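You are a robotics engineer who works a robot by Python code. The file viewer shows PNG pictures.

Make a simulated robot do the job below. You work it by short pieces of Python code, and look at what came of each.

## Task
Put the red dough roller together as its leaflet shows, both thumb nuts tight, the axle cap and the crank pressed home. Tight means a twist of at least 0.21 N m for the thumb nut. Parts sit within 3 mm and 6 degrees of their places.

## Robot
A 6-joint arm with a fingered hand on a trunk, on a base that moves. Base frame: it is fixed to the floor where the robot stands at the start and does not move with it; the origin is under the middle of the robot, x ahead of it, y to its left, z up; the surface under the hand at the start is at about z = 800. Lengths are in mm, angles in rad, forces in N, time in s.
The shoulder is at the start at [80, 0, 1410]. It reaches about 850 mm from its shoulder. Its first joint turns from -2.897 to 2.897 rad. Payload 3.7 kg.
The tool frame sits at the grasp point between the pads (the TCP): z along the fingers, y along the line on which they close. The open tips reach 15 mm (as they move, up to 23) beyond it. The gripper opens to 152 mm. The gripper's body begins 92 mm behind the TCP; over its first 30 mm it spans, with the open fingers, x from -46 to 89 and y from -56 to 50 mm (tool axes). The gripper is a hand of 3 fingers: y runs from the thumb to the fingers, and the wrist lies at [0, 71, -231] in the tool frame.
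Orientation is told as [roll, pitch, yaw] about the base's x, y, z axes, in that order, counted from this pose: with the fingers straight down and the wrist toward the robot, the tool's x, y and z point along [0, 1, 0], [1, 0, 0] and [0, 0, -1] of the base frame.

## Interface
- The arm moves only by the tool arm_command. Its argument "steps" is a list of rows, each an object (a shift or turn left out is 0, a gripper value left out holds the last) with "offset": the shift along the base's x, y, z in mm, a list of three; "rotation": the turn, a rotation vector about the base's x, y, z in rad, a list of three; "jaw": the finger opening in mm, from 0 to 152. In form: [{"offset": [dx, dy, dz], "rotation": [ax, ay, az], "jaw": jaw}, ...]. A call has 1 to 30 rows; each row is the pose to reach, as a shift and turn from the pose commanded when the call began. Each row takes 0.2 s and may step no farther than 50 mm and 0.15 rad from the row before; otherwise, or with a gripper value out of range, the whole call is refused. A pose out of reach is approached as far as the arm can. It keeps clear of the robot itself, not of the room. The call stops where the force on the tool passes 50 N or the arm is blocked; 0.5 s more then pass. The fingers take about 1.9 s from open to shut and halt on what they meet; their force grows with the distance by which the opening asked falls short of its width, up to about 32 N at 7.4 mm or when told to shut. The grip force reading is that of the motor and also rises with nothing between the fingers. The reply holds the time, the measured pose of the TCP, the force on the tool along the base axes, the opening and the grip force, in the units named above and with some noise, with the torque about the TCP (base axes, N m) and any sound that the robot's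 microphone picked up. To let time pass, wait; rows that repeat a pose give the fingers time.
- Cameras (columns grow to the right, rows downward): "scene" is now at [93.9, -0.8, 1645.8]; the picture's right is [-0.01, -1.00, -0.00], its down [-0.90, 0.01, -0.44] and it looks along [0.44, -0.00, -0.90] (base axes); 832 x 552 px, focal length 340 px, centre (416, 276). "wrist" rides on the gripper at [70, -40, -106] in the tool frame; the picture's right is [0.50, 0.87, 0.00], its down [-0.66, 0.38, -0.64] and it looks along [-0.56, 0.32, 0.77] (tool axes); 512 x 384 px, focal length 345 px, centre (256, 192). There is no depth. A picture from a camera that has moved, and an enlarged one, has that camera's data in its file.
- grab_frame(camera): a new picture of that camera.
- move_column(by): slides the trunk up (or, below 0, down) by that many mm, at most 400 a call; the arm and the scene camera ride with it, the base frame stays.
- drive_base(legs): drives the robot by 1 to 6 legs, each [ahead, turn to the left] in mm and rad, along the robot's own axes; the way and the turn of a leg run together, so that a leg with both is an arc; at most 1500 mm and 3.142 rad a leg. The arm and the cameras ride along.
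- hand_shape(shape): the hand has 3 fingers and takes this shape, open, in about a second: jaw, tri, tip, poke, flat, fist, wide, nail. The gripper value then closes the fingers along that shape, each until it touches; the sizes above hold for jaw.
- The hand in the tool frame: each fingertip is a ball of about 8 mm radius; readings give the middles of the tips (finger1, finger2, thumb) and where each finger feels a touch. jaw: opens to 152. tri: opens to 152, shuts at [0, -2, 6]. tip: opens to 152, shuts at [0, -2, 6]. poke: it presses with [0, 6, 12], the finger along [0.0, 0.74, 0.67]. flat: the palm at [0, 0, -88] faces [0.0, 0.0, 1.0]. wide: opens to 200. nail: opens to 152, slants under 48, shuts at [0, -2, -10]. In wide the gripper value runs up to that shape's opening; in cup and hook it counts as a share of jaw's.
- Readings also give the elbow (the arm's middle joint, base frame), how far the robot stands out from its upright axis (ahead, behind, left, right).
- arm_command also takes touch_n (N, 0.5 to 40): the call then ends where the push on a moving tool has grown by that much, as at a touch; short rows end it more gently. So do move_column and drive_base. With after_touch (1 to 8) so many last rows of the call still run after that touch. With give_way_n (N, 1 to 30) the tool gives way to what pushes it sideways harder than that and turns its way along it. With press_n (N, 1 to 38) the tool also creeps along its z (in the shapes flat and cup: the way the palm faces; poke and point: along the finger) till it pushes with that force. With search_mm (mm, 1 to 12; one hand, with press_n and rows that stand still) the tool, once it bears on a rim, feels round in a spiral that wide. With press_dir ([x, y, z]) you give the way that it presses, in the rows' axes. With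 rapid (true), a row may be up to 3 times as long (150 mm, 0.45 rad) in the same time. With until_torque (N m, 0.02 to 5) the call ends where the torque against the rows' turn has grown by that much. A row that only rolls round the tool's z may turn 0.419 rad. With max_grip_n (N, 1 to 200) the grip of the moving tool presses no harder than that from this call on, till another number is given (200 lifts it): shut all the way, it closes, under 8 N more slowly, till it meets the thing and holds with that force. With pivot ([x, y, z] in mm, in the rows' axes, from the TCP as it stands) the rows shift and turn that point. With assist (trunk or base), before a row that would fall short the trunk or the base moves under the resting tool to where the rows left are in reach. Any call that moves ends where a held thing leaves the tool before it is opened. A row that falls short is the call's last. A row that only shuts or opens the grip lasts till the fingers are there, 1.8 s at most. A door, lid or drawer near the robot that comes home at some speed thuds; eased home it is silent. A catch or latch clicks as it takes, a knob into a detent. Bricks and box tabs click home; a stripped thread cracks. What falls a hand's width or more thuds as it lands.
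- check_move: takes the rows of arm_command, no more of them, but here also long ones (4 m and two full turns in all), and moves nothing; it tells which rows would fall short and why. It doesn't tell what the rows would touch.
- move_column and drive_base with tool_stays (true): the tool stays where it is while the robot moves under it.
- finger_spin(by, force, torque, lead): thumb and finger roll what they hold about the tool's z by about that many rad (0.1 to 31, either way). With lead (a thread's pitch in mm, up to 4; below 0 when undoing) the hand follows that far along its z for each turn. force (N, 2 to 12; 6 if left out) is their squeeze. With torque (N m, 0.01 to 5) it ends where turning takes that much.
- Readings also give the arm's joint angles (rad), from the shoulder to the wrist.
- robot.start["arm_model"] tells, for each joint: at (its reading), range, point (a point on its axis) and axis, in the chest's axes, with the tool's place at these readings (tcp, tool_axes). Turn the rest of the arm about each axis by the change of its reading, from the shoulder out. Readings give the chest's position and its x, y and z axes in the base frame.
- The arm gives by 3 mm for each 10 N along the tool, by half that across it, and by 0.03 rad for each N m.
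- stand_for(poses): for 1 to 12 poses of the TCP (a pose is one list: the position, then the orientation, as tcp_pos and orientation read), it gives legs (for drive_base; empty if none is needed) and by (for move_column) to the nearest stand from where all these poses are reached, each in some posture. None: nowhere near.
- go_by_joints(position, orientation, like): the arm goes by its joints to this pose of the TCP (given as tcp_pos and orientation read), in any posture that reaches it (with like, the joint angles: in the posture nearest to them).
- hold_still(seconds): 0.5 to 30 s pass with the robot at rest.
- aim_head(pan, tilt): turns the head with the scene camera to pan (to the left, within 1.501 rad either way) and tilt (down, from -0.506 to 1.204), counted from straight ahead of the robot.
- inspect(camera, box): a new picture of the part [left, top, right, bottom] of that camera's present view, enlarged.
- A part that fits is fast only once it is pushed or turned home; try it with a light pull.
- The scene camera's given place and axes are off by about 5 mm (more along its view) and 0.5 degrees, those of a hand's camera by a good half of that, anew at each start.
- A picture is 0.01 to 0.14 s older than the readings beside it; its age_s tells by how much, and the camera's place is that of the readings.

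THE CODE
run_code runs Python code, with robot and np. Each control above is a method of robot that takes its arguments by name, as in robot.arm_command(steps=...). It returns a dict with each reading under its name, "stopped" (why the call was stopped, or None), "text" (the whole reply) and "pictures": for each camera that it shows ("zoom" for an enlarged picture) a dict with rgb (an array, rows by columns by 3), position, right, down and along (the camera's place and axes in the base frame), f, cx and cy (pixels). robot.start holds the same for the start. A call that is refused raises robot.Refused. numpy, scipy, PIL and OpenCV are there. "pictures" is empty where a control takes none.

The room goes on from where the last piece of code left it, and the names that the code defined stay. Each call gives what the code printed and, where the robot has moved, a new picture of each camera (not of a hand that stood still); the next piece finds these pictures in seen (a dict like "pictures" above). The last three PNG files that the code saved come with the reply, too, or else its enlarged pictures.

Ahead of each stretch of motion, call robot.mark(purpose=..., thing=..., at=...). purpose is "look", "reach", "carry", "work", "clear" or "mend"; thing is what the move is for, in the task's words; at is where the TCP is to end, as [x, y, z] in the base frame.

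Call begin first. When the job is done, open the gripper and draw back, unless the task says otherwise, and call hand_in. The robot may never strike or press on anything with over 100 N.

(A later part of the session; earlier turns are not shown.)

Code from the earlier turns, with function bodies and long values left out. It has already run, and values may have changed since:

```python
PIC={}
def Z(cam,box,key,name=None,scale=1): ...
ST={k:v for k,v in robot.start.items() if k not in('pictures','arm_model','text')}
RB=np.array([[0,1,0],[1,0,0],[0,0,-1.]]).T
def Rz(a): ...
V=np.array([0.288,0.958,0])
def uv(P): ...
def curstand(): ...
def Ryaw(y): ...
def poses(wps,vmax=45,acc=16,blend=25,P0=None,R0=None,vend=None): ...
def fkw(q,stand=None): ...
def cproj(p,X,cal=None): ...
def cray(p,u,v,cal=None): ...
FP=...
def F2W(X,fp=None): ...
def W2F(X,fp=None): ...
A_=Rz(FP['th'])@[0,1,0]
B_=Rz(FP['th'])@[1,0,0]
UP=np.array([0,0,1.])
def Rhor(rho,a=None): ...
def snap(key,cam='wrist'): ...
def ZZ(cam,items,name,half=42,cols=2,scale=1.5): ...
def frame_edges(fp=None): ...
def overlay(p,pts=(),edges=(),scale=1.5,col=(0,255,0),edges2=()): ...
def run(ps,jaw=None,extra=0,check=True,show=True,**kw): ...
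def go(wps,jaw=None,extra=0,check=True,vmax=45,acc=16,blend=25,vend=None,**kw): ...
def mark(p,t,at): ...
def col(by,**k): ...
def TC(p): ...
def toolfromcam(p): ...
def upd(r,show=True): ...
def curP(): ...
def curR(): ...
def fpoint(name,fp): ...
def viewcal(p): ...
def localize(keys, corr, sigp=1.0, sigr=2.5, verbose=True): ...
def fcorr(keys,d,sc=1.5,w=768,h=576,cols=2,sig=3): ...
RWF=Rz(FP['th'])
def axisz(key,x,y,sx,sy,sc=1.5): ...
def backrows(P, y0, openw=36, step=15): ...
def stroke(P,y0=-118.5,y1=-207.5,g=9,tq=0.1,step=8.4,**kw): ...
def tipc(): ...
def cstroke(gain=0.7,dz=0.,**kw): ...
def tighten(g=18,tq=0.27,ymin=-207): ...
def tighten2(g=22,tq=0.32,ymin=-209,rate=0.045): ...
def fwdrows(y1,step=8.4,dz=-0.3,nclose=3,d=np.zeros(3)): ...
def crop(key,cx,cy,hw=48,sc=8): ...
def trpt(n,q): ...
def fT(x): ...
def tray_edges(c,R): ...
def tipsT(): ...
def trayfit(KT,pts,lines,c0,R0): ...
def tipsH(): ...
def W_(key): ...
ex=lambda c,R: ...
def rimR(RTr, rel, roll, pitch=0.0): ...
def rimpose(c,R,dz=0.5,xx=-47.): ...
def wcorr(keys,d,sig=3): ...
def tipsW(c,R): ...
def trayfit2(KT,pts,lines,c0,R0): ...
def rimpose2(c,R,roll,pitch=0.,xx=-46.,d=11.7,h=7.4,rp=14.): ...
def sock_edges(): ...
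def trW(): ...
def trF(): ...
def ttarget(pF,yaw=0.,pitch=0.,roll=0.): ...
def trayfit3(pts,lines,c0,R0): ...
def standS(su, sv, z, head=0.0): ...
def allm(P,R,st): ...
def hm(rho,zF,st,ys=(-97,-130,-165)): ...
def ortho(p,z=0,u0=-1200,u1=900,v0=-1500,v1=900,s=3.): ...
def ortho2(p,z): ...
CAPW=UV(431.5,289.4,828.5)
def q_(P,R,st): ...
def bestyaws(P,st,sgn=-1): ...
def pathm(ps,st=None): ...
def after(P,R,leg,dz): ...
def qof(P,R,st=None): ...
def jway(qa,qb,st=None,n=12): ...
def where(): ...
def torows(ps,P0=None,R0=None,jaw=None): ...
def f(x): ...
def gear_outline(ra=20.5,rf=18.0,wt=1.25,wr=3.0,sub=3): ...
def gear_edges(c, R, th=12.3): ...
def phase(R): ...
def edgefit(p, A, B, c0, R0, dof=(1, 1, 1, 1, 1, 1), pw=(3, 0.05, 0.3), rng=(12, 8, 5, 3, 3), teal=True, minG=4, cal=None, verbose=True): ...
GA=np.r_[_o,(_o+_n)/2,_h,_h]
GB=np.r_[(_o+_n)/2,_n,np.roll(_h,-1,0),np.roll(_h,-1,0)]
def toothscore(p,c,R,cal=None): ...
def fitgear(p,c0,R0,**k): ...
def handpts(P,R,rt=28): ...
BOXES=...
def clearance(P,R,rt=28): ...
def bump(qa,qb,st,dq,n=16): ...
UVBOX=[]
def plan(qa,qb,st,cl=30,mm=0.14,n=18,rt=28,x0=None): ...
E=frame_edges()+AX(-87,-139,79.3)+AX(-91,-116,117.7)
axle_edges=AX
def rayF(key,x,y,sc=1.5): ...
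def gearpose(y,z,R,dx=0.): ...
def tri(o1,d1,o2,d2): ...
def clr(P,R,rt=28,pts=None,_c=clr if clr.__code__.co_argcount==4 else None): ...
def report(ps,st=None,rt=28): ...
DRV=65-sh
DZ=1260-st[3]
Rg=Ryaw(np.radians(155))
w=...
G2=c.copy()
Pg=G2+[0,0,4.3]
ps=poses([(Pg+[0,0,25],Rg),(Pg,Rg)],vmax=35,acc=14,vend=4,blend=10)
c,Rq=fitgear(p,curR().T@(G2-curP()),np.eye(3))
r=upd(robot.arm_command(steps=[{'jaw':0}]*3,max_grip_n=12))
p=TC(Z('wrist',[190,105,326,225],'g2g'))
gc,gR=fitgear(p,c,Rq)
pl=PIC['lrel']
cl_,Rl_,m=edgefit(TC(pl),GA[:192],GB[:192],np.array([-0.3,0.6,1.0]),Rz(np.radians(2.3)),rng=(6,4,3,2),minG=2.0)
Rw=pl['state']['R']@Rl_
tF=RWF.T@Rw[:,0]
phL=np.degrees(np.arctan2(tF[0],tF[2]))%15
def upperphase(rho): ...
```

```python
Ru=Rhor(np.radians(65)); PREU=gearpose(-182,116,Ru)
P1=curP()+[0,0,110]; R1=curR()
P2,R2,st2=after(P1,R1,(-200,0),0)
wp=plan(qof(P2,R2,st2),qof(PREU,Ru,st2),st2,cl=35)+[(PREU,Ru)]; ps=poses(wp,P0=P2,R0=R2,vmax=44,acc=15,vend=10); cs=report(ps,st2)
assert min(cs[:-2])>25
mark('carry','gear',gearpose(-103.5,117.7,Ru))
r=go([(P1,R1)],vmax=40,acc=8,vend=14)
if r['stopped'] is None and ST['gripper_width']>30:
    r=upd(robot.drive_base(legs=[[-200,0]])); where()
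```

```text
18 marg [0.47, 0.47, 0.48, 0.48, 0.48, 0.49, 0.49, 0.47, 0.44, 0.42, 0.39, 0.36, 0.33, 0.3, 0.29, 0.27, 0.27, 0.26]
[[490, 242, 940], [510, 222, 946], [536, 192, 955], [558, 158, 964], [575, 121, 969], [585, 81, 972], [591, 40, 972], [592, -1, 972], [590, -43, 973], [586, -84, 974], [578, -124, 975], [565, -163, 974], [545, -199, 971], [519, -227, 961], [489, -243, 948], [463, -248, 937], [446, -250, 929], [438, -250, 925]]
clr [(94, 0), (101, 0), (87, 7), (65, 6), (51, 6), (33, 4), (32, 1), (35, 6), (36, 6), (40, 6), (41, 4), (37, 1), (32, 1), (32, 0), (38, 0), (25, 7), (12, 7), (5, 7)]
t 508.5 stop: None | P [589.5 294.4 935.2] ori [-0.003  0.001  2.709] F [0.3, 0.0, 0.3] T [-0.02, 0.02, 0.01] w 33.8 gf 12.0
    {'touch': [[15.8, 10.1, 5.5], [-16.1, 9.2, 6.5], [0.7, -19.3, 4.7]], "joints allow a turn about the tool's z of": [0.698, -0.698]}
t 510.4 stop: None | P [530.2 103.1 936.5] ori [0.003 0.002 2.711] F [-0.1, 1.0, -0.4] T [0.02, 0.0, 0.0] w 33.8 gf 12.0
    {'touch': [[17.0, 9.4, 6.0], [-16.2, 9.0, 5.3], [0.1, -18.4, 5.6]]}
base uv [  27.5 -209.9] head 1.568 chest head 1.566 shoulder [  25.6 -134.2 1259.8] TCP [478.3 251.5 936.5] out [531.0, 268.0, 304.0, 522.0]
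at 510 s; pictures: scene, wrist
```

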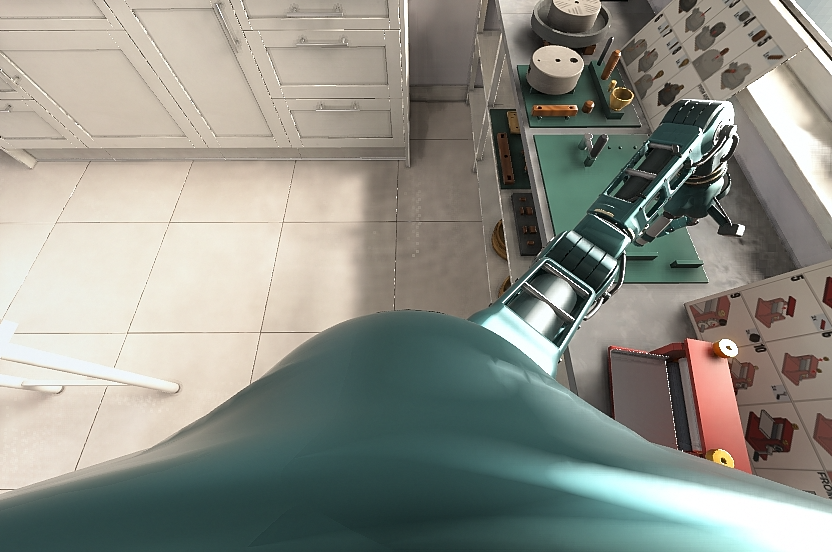

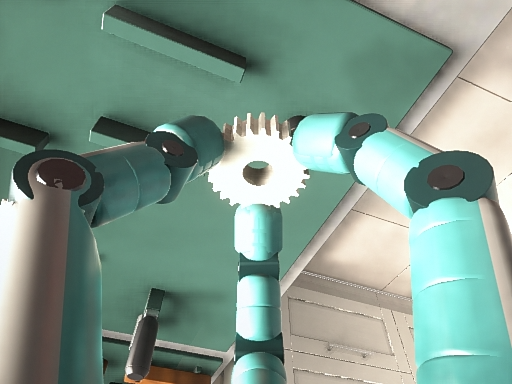

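```python
st=curstand()
UVBOX[:]=[((600,-271,800),(900,148,1090))]
qa=qof(curP(),curR()); qb=qof(PREU,Ru)
wp=plan(qa,qb,st,cl=35,x0=np.r_[0,0.1,0.7,0,-0.1,0,np.zeros(12)])+[(PREU,Ru)]; ps=poses(wp,vmax=44,acc=15,vend=10); cs=report(ps)
print([np.round(qof(*p),1).tolist() for p in ps[::3]])
print([uv(fkw(qof(*p))[2][3]).round().tolist() for p in ps[::3]])
```

```text
17 marg [0.43, 0.37, 0.29, 0.22, 0.17, 0.14, 0.14, 0.15, 0.16, 0.18, 0.21, 0.25, 0.3, 0.35, 0.34, 0.3, 0.27]
[[482, 242, 942], [488, 221, 955], [494, 187, 975], [497, 151, 997], [497, 112, 1016], [496, 71, 1031], [495, 29, 1043], [492, -13, 1051], [487, -56, 1055], [479, -99, 1056], [471, -141, 1052], [462, -182, 1039], [453, -217, 1015], [447, -237, 982], [443, -245, 954], [439, -248, 935], [438, -250, 925]]
clr [(60, 7), (51, 7), (39, 8), (35, 8), (37, 8), (36, 1), (34, 0), (40, 0), (46, 0), (47, 1), (42, 1), (34, 0), (32, 0), (42, 0), (33, 0), (17, 7), (5, 7)]
[[0.8, 0.9, 0.0, 1.1, -0.5, -1.6, -2.3], [1.1, 0.8, 0.0, 1.6, -0.1, -1.8, -2.4], [1.5, 0.7, 0.0, 1.9, 0.4, -1.9, -2.3], [1.9, 0.7, 0.0, 1.8, 0.9, -1.8, -2.3], [2.3, 0.6, 0.0, 1.5, 1.2, -1.7, -2.5], [2.4, 0.5, 0.0, 1.2, 1.3, -1.6, -2.7]]
[[237.0, 71.0, 1085.0], [269.0, -12.0, 1051.0], [276.0, -124.0, 1025.0], [245.0, -220.0, 1011.0], [187.0, -273.0, 991.0], [155.0, -272.0, 974.0]]
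at 510 s; pictures: none, as the robot has not moved
```

```python
wp2=wp[:-1]+[(PREU+[0,0,1],Ru)]; ps=poses(wp2,vmax=42,acc=15,vend=7)
r=run(ps); where()
E=frame_edges()+axle_edges(-103,-139.7,79.4)+axle_edges(-91,-117.7,117.7)
w=snap('u1','wrist'); overlay(w,edges=E,scale=2).save('a.png')
```

```text
Traceback (most recent call last):
  File "code233", line 2, in <module>
    r=run(ps); where()
  File "code24", line 7, in run
    if not t.startswith('every row'): raise RuntimeError(t)
                                      ^^^^^^^^^^^^^^^^^^^^^
RuntimeError: would fall short: row 14, 15, 16, 17, 18, 19 (row 14: the arm would meet the robot's body; short by 26.0 mm and 0.087 rad; no clear posture reaches the last pose from here; it does with the base -100.0 mm ahead and 0.0 to the left; with assist the robot looks for a place from which the rows are in reach)
fingertips at the last pose, as now bent (base frame): [[333.0, -350.0, 910.0], [348.0, -358.0, 949.0], [369.0, -370.0, 914.0]]
at 510 s; pictures: scene, wrist
```

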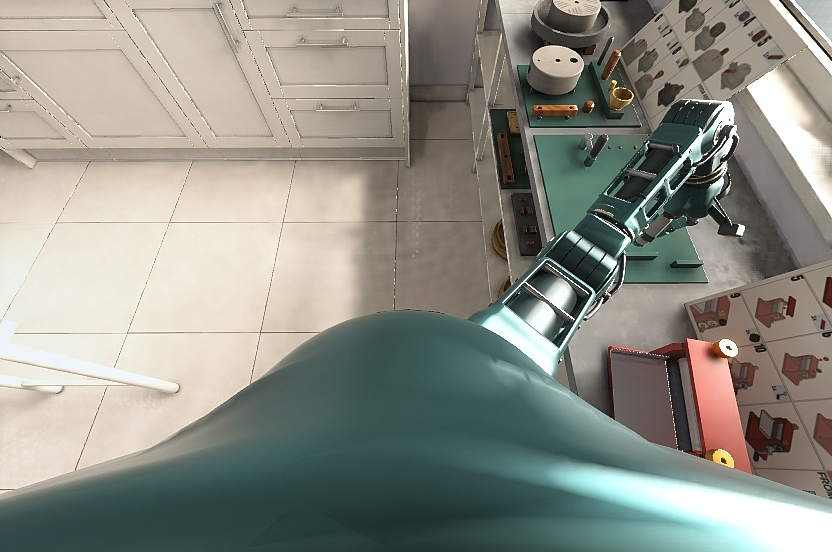

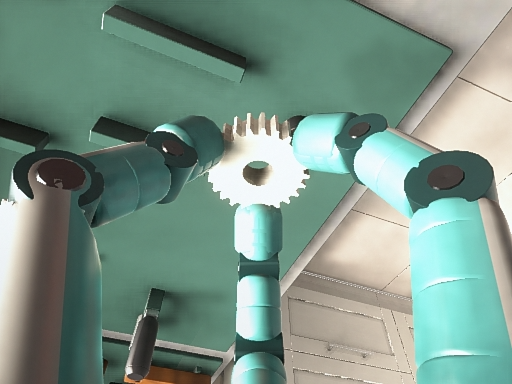

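```python
def vcheck(ps,st2):
    # test poses planned for stand st2 from the present stand, by shifting them
    st=curstand(); d=np.array([st[0]-st2[0],st[1]-st2[1],st[3]-st2[3]])
    rows=torows([(P+d,R) for P,R in ps]); return robot.check_move(steps=rows[:30])['text'].split('\n')[0][:150]
for back in (60,100,130,160):
    P2,R2,st2=after(curP(),curR(),(-back,0),0)
    qa=qof(P2,R2,st2); qb=qof(PREU,Ru,st2)
    ps=jway(qa,qb,st2,10)+[(gearpose(-103,116,Ru),Ru)]
    print(back,qb.round(2),vcheck(ps,st2))
```

```text
60 [ 2.29  0.33  0.    1.39  1.28 -1.5  -2.62] would fall short: row 10 (row 10: the arm would meet the robot's body; short by 28.0 mm and 0.122 rad; another posture of the arm reaches the last pos
100 [ 2.21  0.26  0.    1.51  1.26 -1.44 -2.56] every row is in reach
130 [ 2.14  0.2   0.    1.58  1.24 -1.39 -2.52] every row is in reach
160 [ 2.07  0.16  0.    1.65  1.22 -1.33 -2.48] every row is in reach
at 510 s; pictures: scene, wrist
```

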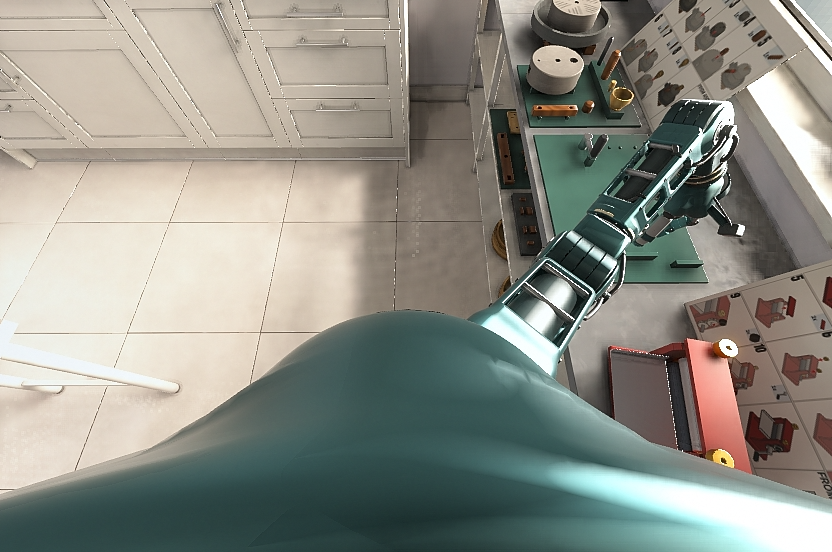

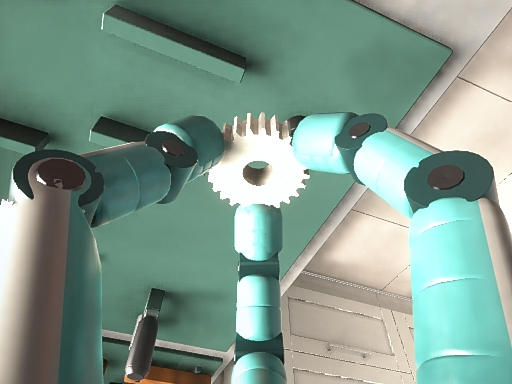

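```python
P2,R2,st2=after(curP(),curR(),(-140,0),0); print(clr(P2,R2).round())
wp=plan(qof(P2,R2,st2),qof(PREU,Ru,st2),st2,cl=35,x0=np.r_[0,0.1,0.5,0,-0.1,0,np.zeros(12)])+[(PREU,Ru)]; ps=poses(wp,P0=P2,R0=R2,vmax=42,acc=15,vend=7); cs=report(ps,st2)
t=vcheck(ps,st2); print(t)
assert t.startswith('every') and min(cs[:-3])>25 and clr(P2,R2).min()>25
r=upd(robot.drive_base(legs=[[-140,0]])); where()
assert r['stopped'] is None
ps=poses(wp,vmax=42,acc=15,vend=7); r=run(ps); where()
E=frame_edges()+axle_edges(-103,-139.7,79.4)+axle_edges(-91,-117.7,117.7)
w=snap('u1','wrist'); overlay(w,edges=E,scale=2).save('a.png')
```

```text
[ 62.  49.  97.  75.  35. 106.  67.  37.  49.  73. 158.]
17 marg [0.43, 0.38, 0.3, 0.23, 0.18, 0.16, 0.16, 0.18, 0.23, 0.28, 0.35, 0.43, 0.51, 0.56, 0.55, 0.52, 0.5]
[[480, 109, 948], [484, 104, 971], [489, 92, 1001], [491, 71, 1026], [491, 41, 1041], [490, 3, 1047], [487, -38, 1048], [482, -79, 1048], [476, -119, 1047], [469, -156, 1045], [463, -190, 1036], [458, -217, 1017], [453, -234, 990], [447, -242, 964], [443, -247, 945], [439, -249, 932], [438, -250, 925]]
clr [(32, 4), (36, 4), (35, 1), (32, 1), (33, 0), (35, 0), (37, 0), (37, 0), (38, 1), (36, 1), (32, 0), (32, 0), (38, 0), (34, 0), (29, 7), (13, 7), (5, 7)]
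every row is in reach
t 512.2 stop: None | P [488.7 -31.1 935. ] ori [0.004 0.002 2.712] F [0.8, -0.1, -0.8] T [0.04, 0.01, 0.01] w 33.8 gf 11.7
    {'touch': [[16.2, 9.4, 5.9], [-16.1, 9.0, 6.1], [-0.1, -18.7, 5.3]]}
base uv [  22.8 -354.7] head 1.566 chest head 1.568 shoulder [  25.3 -275.6 1260.1] TCP [477.1 111.  935. ] out [532.0, 268.0, 304.0, 522.0]
t 516.1 stop: None | P [ 348.  -365.1  925. ] ori [-1.572 -0.434  2.662] F [0.3, 0.0, 0.6] T [-0.01, 0.01, 0.01] w 34.2 gf 11.7
    {'touch': [[16.2, 10.3, 6.1], [-16.0, 9.1, 5.9], [-0.4, -19.0, 5.3]], "joints allow a turn about the tool's z of": [1.047, -0.349]}
base uv [  22.8 -354.7] head 1.566 chest head 1.568 shoulder [  23.5 -274.8 1261.8] TCP [ 438.5 -249.5  925. ] out [268.0, 268.0, 304.0, 474.0]
at 516 s; pictures: scene, wrist, a.png
```

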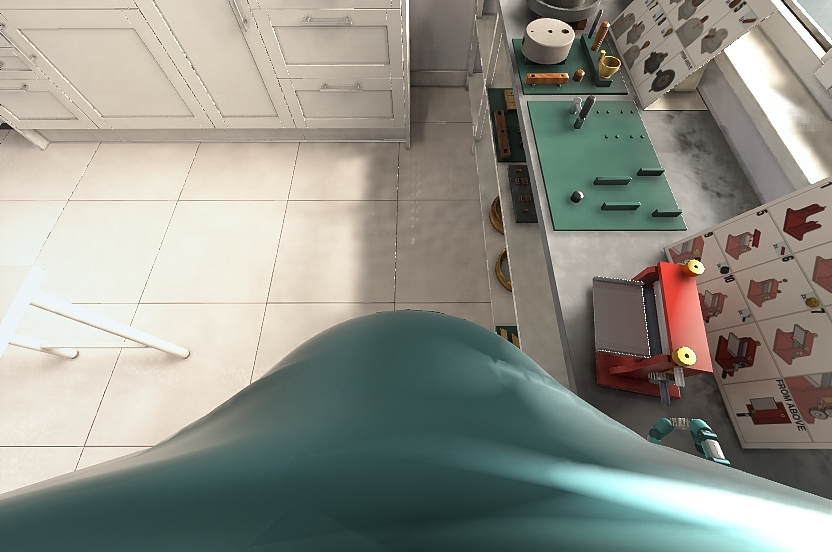

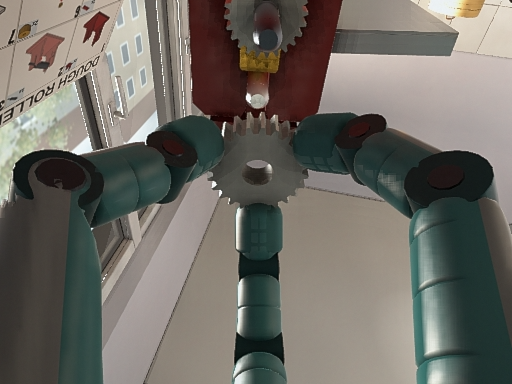

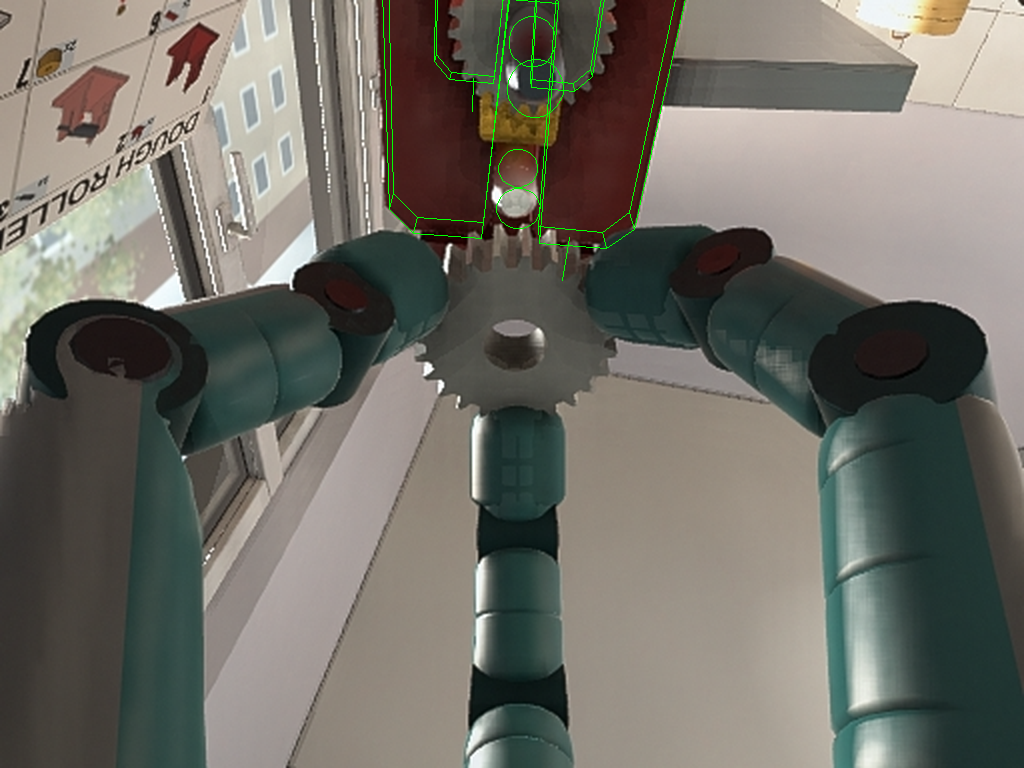

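```python
keys=['ua','ub','uc','ud']
ZZ('wrist',{'ua':(265,42),'ub':(240,90),'uc':(300,90),'ud':(258,162)},'a.png',half=56)
p=Z('scene',[635,360,725,440],'u1s','c.png')
```

```text
at 516 s; pictures: a.png, c.png
```

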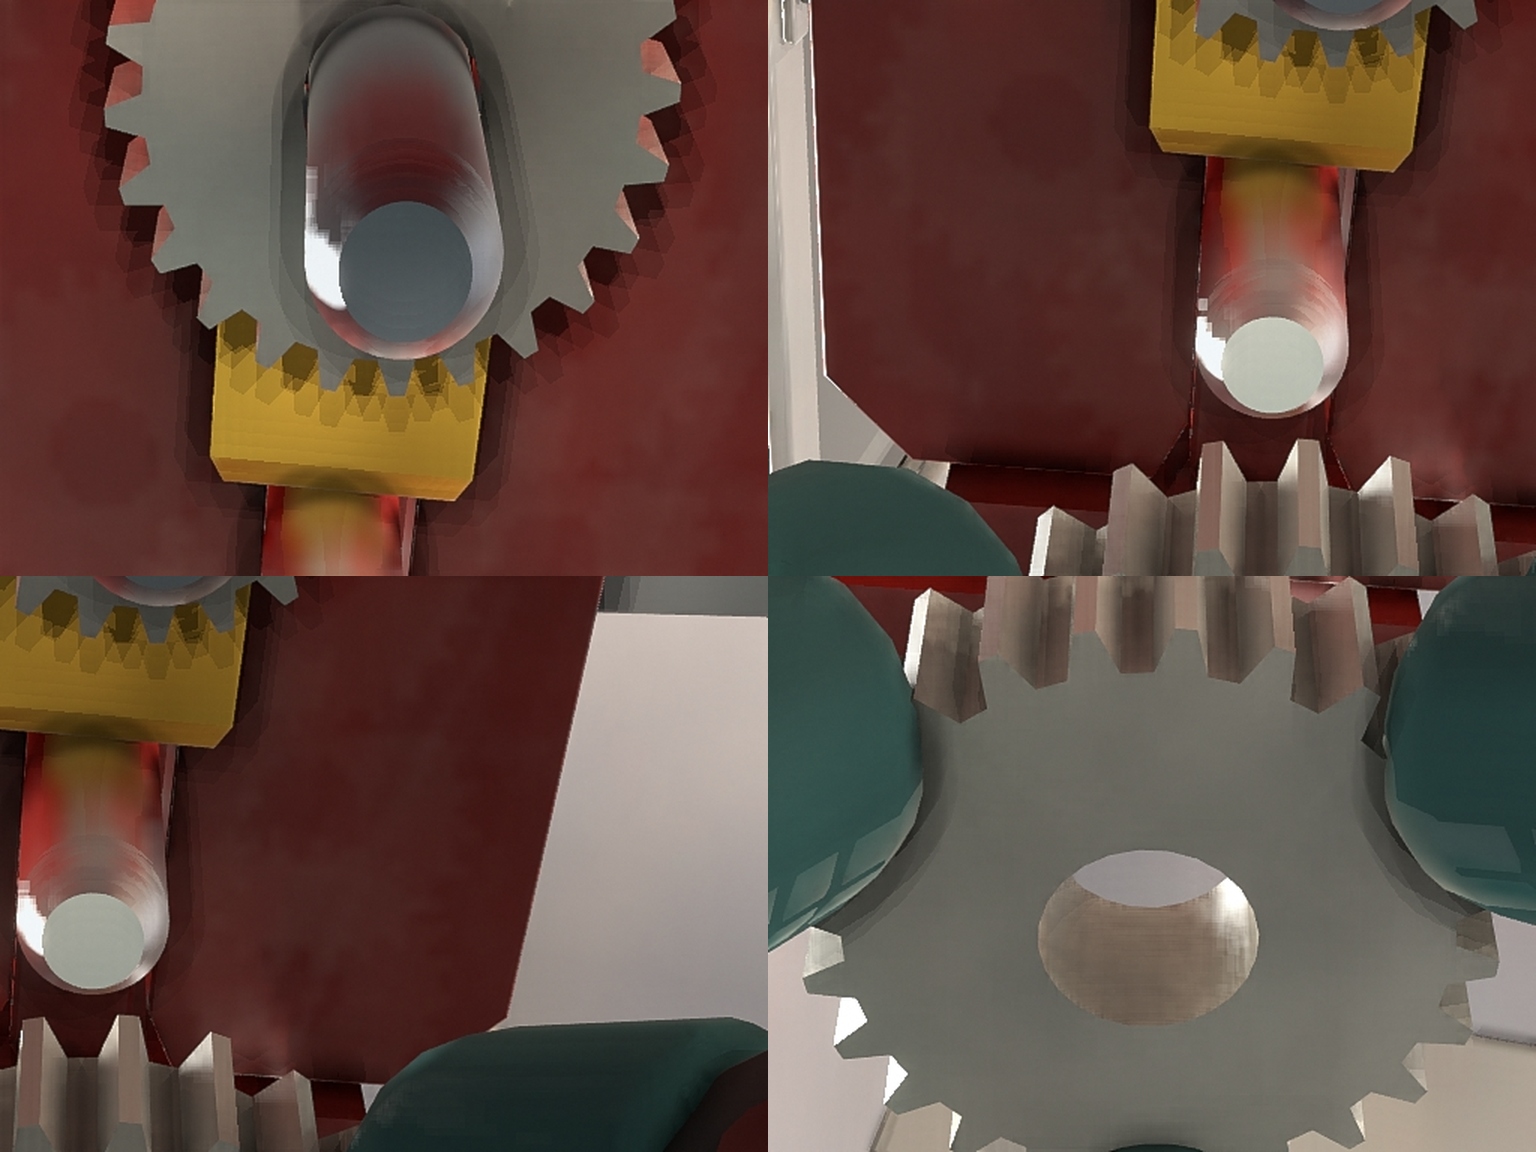

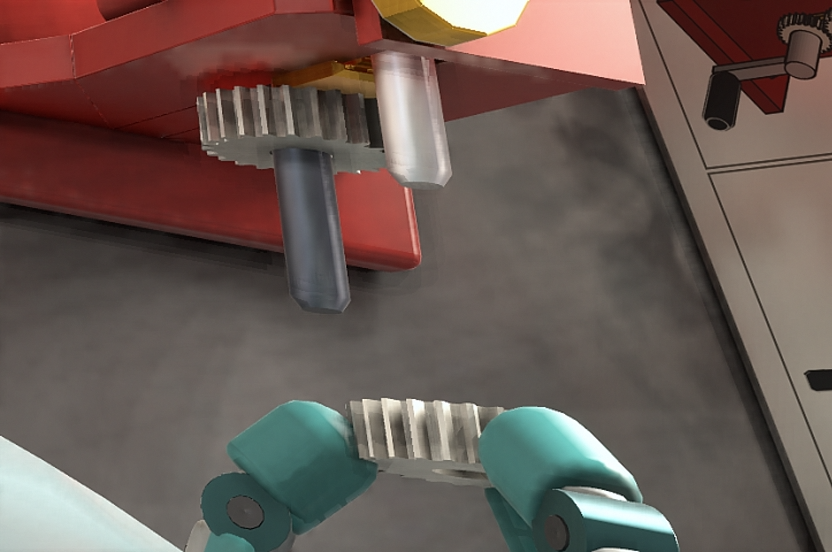

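```python
cor=fcorr(keys,[(F2W([0,-139.7,79.4]),(406,270)),(F2W([0,-117.7,117.7]),(1273,364)),('F.R.ch.o.f',(826,377)),('F.R.top.o.f',(914,457)),('F.R.ch.o.n',(508,1016))])
localize(keys,cor,sigp=3,sigr=4)
print('upper tip on rays',[ (lambda o,d:(o+d*(yy-o[1])/d[1]).round(1))(*rayF('ub',1273-768,364)) for yy in (-117,-118)])
p=TC(PIC['ud']); c_,R_,m=edgefit(p,GA,GB,gc,gR,rng=(10,6,4,3,2),minG=2.0); print(c_.round(2),R_[:,2].round(3),phase(R_)); gc,gR=c_,R_
im1=overlay(p,edges=gear_edges(gc,gR),scale=1.5)
p=PIC['ua']; Rl0=np.c_[B_*np.sin(np.radians(phL))+UP*np.cos(np.radians(phL)),np.zeros(3),A_]; Rl0[:,1]=np.cross(Rl0[:,2],Rl0[:,0])
cl_,Rl_,m=edgefit(p,GA[:192],GB[:192],F2W([0,-103.3,79.0]),Rl0,rng=(10,6,4,3,2),minG=2.0,cal=viewcal(p),teal=False); tF=RWF.T@Rl_[:,0]; phL=np.degrees(np.arctan2(tF[0],tF[2]))%15
print('lower gear',W2F(cl_).round(2),(RWF.T@Rl_[:,2]).round(3),'phase',phL)
print('gear F',W2F(curP()+curR()@gc).round(2),(RWF.T@curR()@gR[:,2]).round(3))
t=RWF.T@curR()@gR[:,0]; print('mesh (want 7.5)',(np.degrees(np.arctan2(t[0],-t[2]))-phL)%15)
p=PIC['u1s']; Pc=curP()+curR()@gc
im2=overlay(p,edges=E+gear_edges(cl_,Rl_),edges2=gear_edges(Pc,curR()@gR)+gear_edges(Pc+curR()@gR@[0,0,12.3],curR()@gR),scale=1.5); im1.save('b.png'); im2.save('c.png')
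```

```text
view res [-1.5 -0.5  2.4  1.5  0.4 -1.5 -0.   0.1 -1.   0.5] err [-0.3  0.3  4.4 -0.4  2.5  2.3] shift [-0.34  3.07  3.1 ]
upper tip on rays [array([   0.6, -117. ,  117.7]), array([   0.6, -118. ,  117.2])]
edgefit n 205 med 0.73
[-0.1 -0.3  2.8] [-0.     0.007  1.   ] 5.5490078660027775
edgefit n 117 med 0.43
lower gear [  -0.18 -102.91   79.17] [ 0.005  1.    -0.003] phase 7.779324523554619
gear F [   0.68 -178.49  118.97] [-0.008  1.     0.005]
mesh (want 7.5) 6.819623856662297
at 516 s; pictures: b.png, c.png
```

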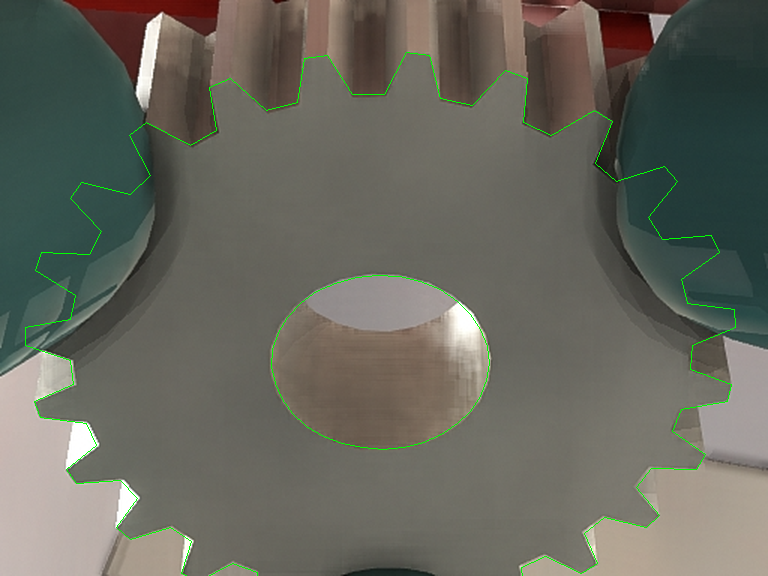

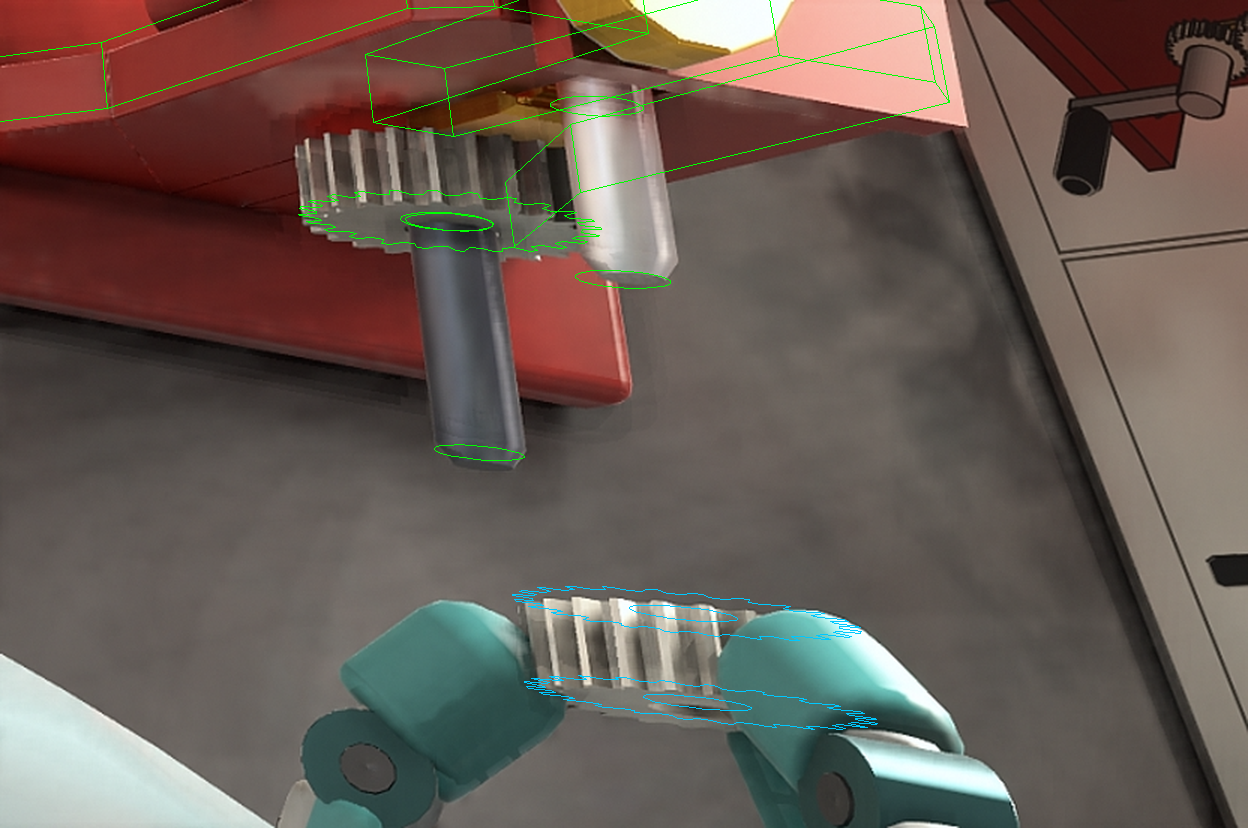

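```python
Ru=Rhor(np.radians(65.7))
r=go([(gearpose(-155,117.5,Ru,0.5),Ru),(gearpose(-135,117.5,Ru,0.5),Ru)],vmax=18,acc=8,vend=5,blend=10)
keys=['ua2','ub2','uc2','ud2']
w=snap('u2','wrist'); q1=cproj(w,F2W([0,-139.7,79.4]))[0]; q2=cproj(w,F2W(fpoint('F.R.ch.o.f',FP)))[0]; q3=cproj(w,F2W(fpoint('F.R.ch.o.n',FP)))[0]
ZZ('wrist',{'ua2':tuple(q1),'ub2':(265,42),'uc2':(200,100),'ud2':(258,162)},'a.png',half=56)
p=Z('scene',[640,360,715,420],'u2s','c.png')
```

```text
t 517.6 stop: None | P [ 366.3 -325.6  923.9] ori [-1.568 -0.427  2.663] F [-0.4, -0.5, 0.7] T [0.0, 0.02, -0.02] w 34.1 gf 11.8
    {'touch': [[16.5, 9.2, 5.8], [-15.6, 8.9, 6.2], [-0.1, -18.2, 5.1]], "joints allow a turn about the tool's z of": [1.222, -0.349]}
at 518 s; pictures: scene, wrist, a.png, c.png
```

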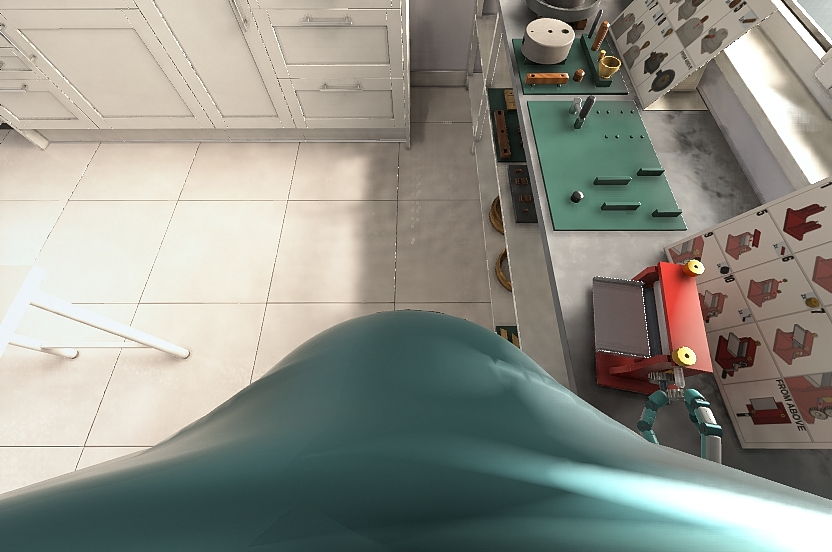

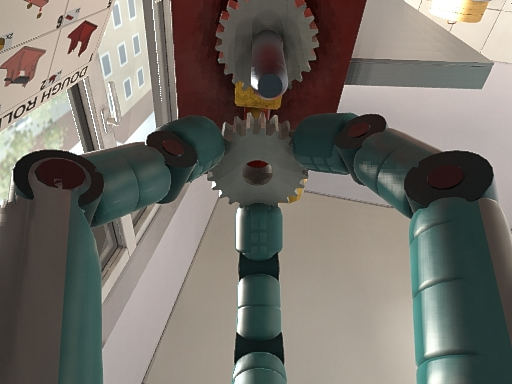

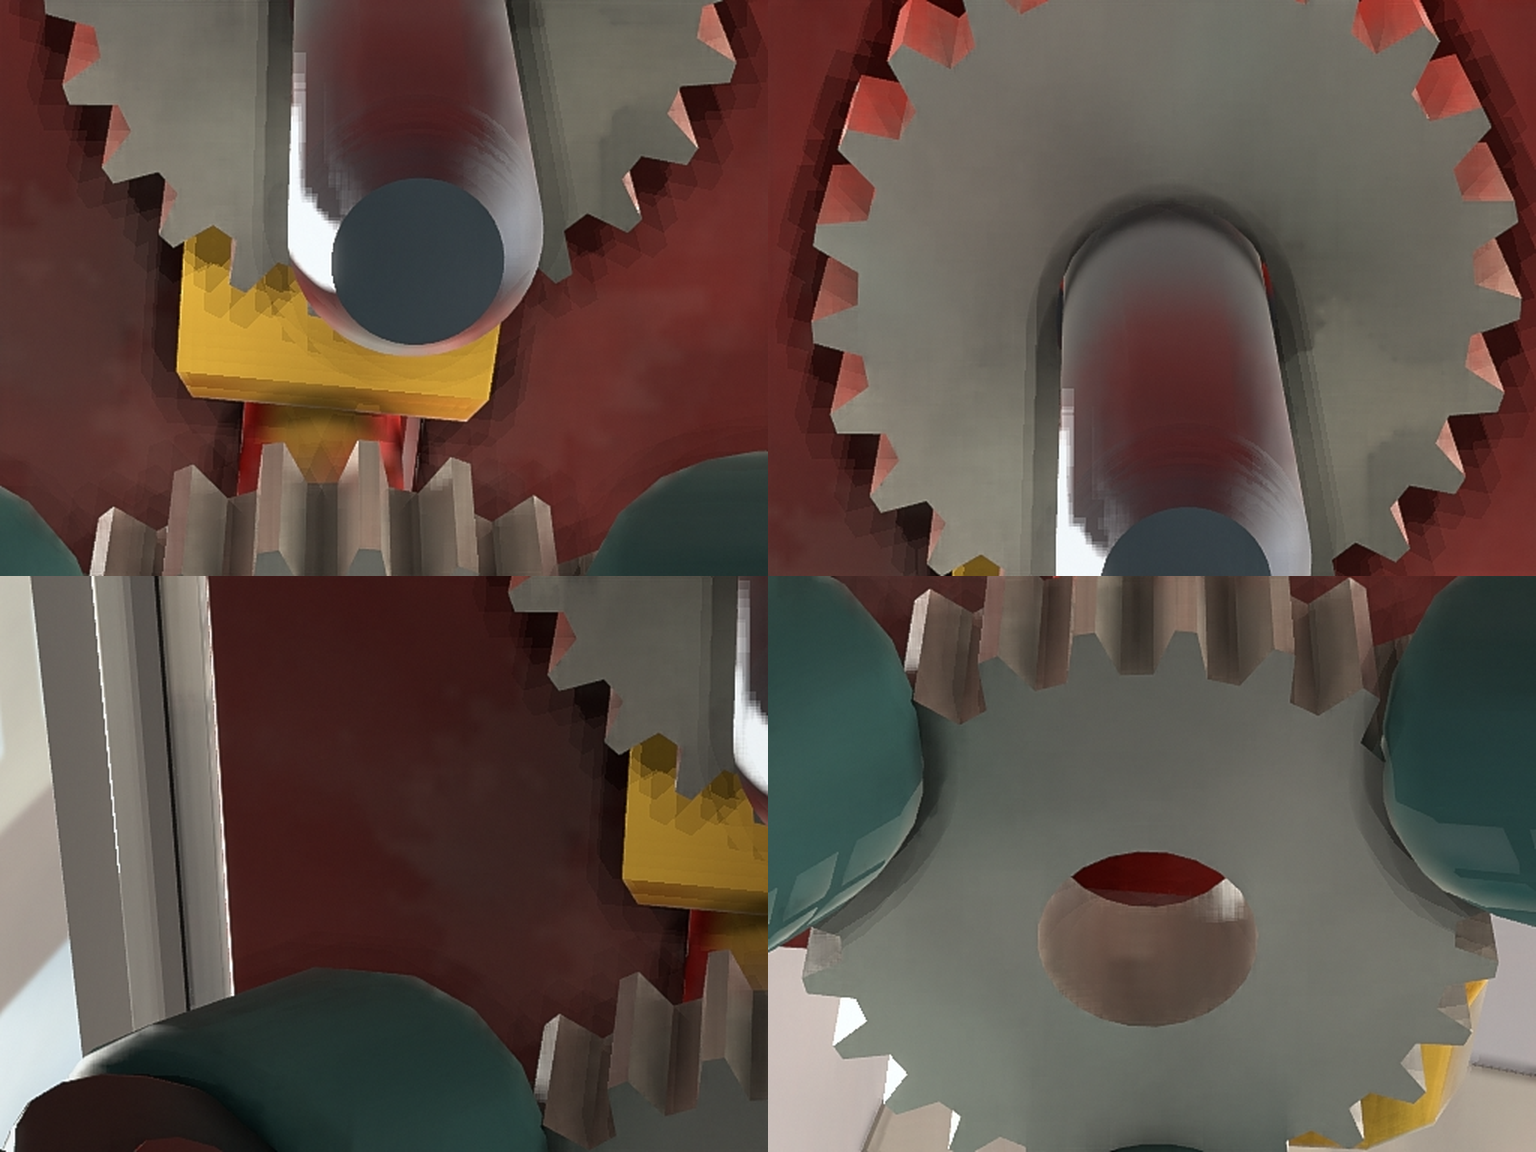

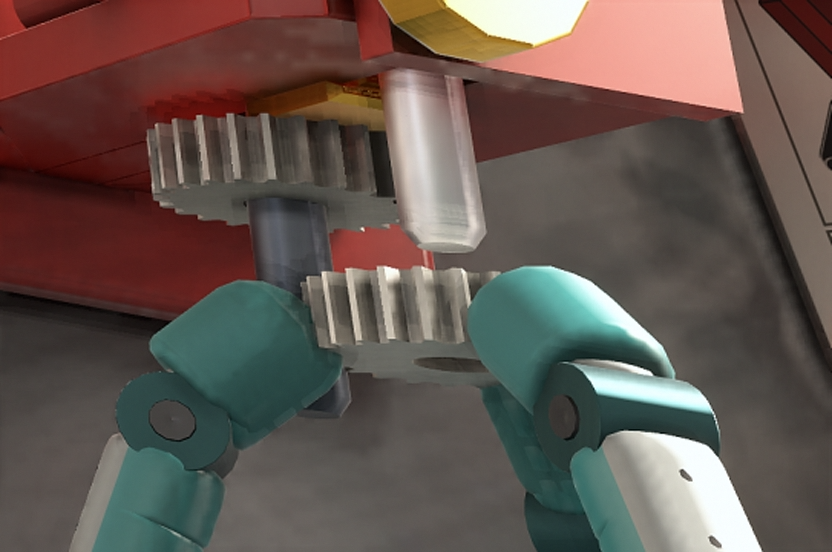

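```python
raw=toolfromcam(PIC['u2']); off0=RWF@np.array([-0.34,3.07,3.1])
p=PIC['ub2']; c2,R2_,m=edgefit(p,GA[:192],GB[:192],cl_-off0,Rl_,dof=(1,1,1,0,0,1),rng=(14,10,6,4,3,2),minG=2.0,teal=False)
OFFS=cl_-c2; print('offset',(RWF.T@OFFS).round(2))
o,d=cray(PIC['ua2'],418/1.5,261/1.5); o=W2F(o+OFFS); d=RWF.T@d; print('lower tip',(o+d*(-139.7-o[1])/d[1]).round(2))
ST['P']=raw[0]+OFFS; g=W2F(curP()+curR()@gc); print('gear F',g.round(2))
assert abs(g[0]-0.5)<1.6 and abs(g[2]-117.5)<1.6
ps=[(gearpose(y,117.5,Ru,0.5),Ru) for y in (-132,-128,-124,-120,-116,-112,-108.5,-106,-104,-102.3)]
r=run(ps,touch_n=4)
print('gear F',W2F(curP()+OFFS+curR()@gc).round(2),'force F',(RWF.T@np.array(r['contact_force'])).round(1))
p=Z('scene',[640,350,715,410],'u3s','c.png')
ZZ('wrist',{'ua3':(262,95),'ud3':(258,162)},'a.png',half=56)
```

```text
edgefit n 119 med 0.57
offset [0.88 2.25 2.86]
lower tip [  -0.34 -139.7    79.74]
gear F [  -0.   -135.79  117.66]
t 520.1 stop: None | P [ 383.4 -296.7  924.7] ori [-1.572 -0.425  2.663] F [-0.3, -1.4, 2.0] T [-0.01, 0.02, -0.03] w 34.6 gf 11.8
    {'touch': [[15.0, 8.9, 6.1], [-15.5, 9.1, 5.7], [0.2, -18.6, 4.3]], "joints allow a turn about the tool's z of": [1.396, -0.349]}
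gear F [   1.89 -102.32  118.45] force F [ 0.4 -1.4  2. ]
at 520 s; pictures: scene, wrist, c.png, a.png
```

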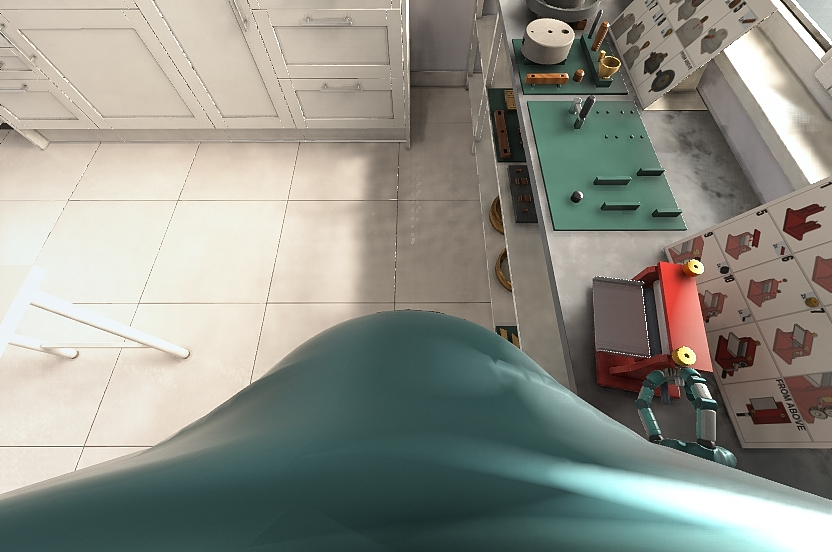

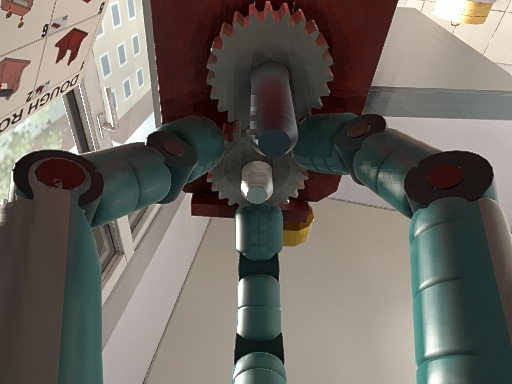

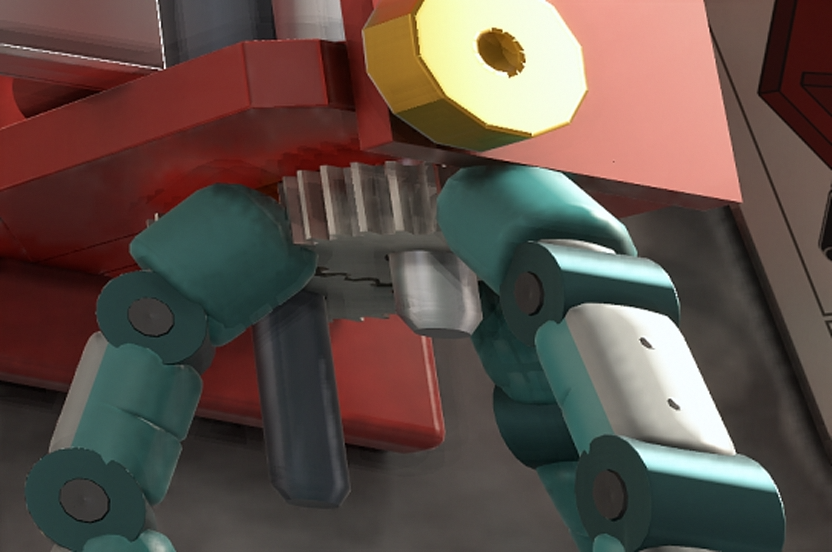

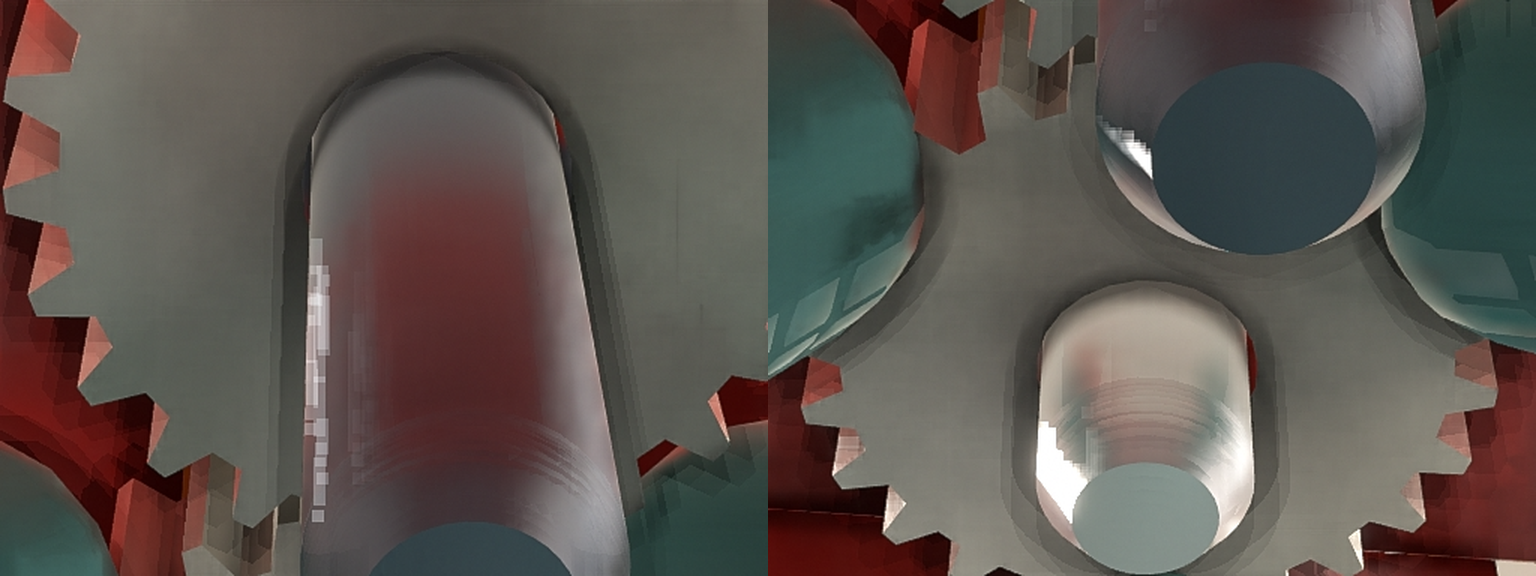

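```python
ST['P'],ST['R']=toolfromcam(snap('t','wrist'))
BOXES.append(((-21,-104,97),(21,-90,139)))
p=Z('scene',[555,180,600,212],'caps','b.png')
st=curstand(); DRV=155.
Rg=Ryaw(np.radians(160)); HT=CAPW+[0,0,60]-V*DRV
Pb=curP()-A_*50
qa=qof(Pb,Ru); qb=qof(HT,Rg); print(qa.round(2),qb.round(2),uv(HT))
wp=[(Pb,Ru)]+plan(qa,qb,st,cl=35,rt=31,x0=np.r_[0,0.1,0.5,0,-0.1,0,np.zeros(12)])+[(HT,Rg)]; ps=poses(wp,vmax=44,acc=10,vend=12,blend=12); cs=report(ps,rt=31)
print([W2F(p).round().tolist() for p,_ in ps[:6]]); print(vcheck(ps,st))
```

```text
[ 2.04  0.17  0.    1.62  1.22 -1.29 -2.49] [ 0.68  0.84  0.    1.09 -0.55 -1.49 -2.28] [431.806 134.495 888.5  ]
18 marg [0.56, 0.54, 0.53, 0.59, 0.48, 0.38, 0.3, 0.24, 0.19, 0.16, 0.14, 0.14, 0.18, 0.24, 0.34, 0.43, 0.49, 0.52]
[[451, -183, 925], [447, -202, 925], [444, -224, 937], [443, -225, 976], [438, -216, 1012], [434, -193, 1033], [432, -157, 1043], [431, -115, 1047], [429, -73, 1046], [427, -30, 1043], [425, 11, 1038], [424, 45, 1029], [426, 73, 1014], [430, 96, 991], [434, 116, 955], [434, 127, 922], [433, 132, 900], [432, 134, 888]]
clr [(-25, 0), (-13, 0), (8, 0), (29, 0), (32, 0), (33, 0), (33, 1), (38, 1), (38, 0), (37, 0), (35, 0), (33, 0), (40, 0), (48, 1), (38, 7), (17, 7), (8, 7), (8, 7)]
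[[1.0, -117.0, 116.0], [1.0, -136.0, 116.0], [1.0, -158.0, 128.0], [0.0, -160.0, 167.0], [-6.0, -152.0, 203.0], [-14.0, -130.0, 224.0]]
every row is in reach
at 520 s; pictures: scene, wrist, b.png
```

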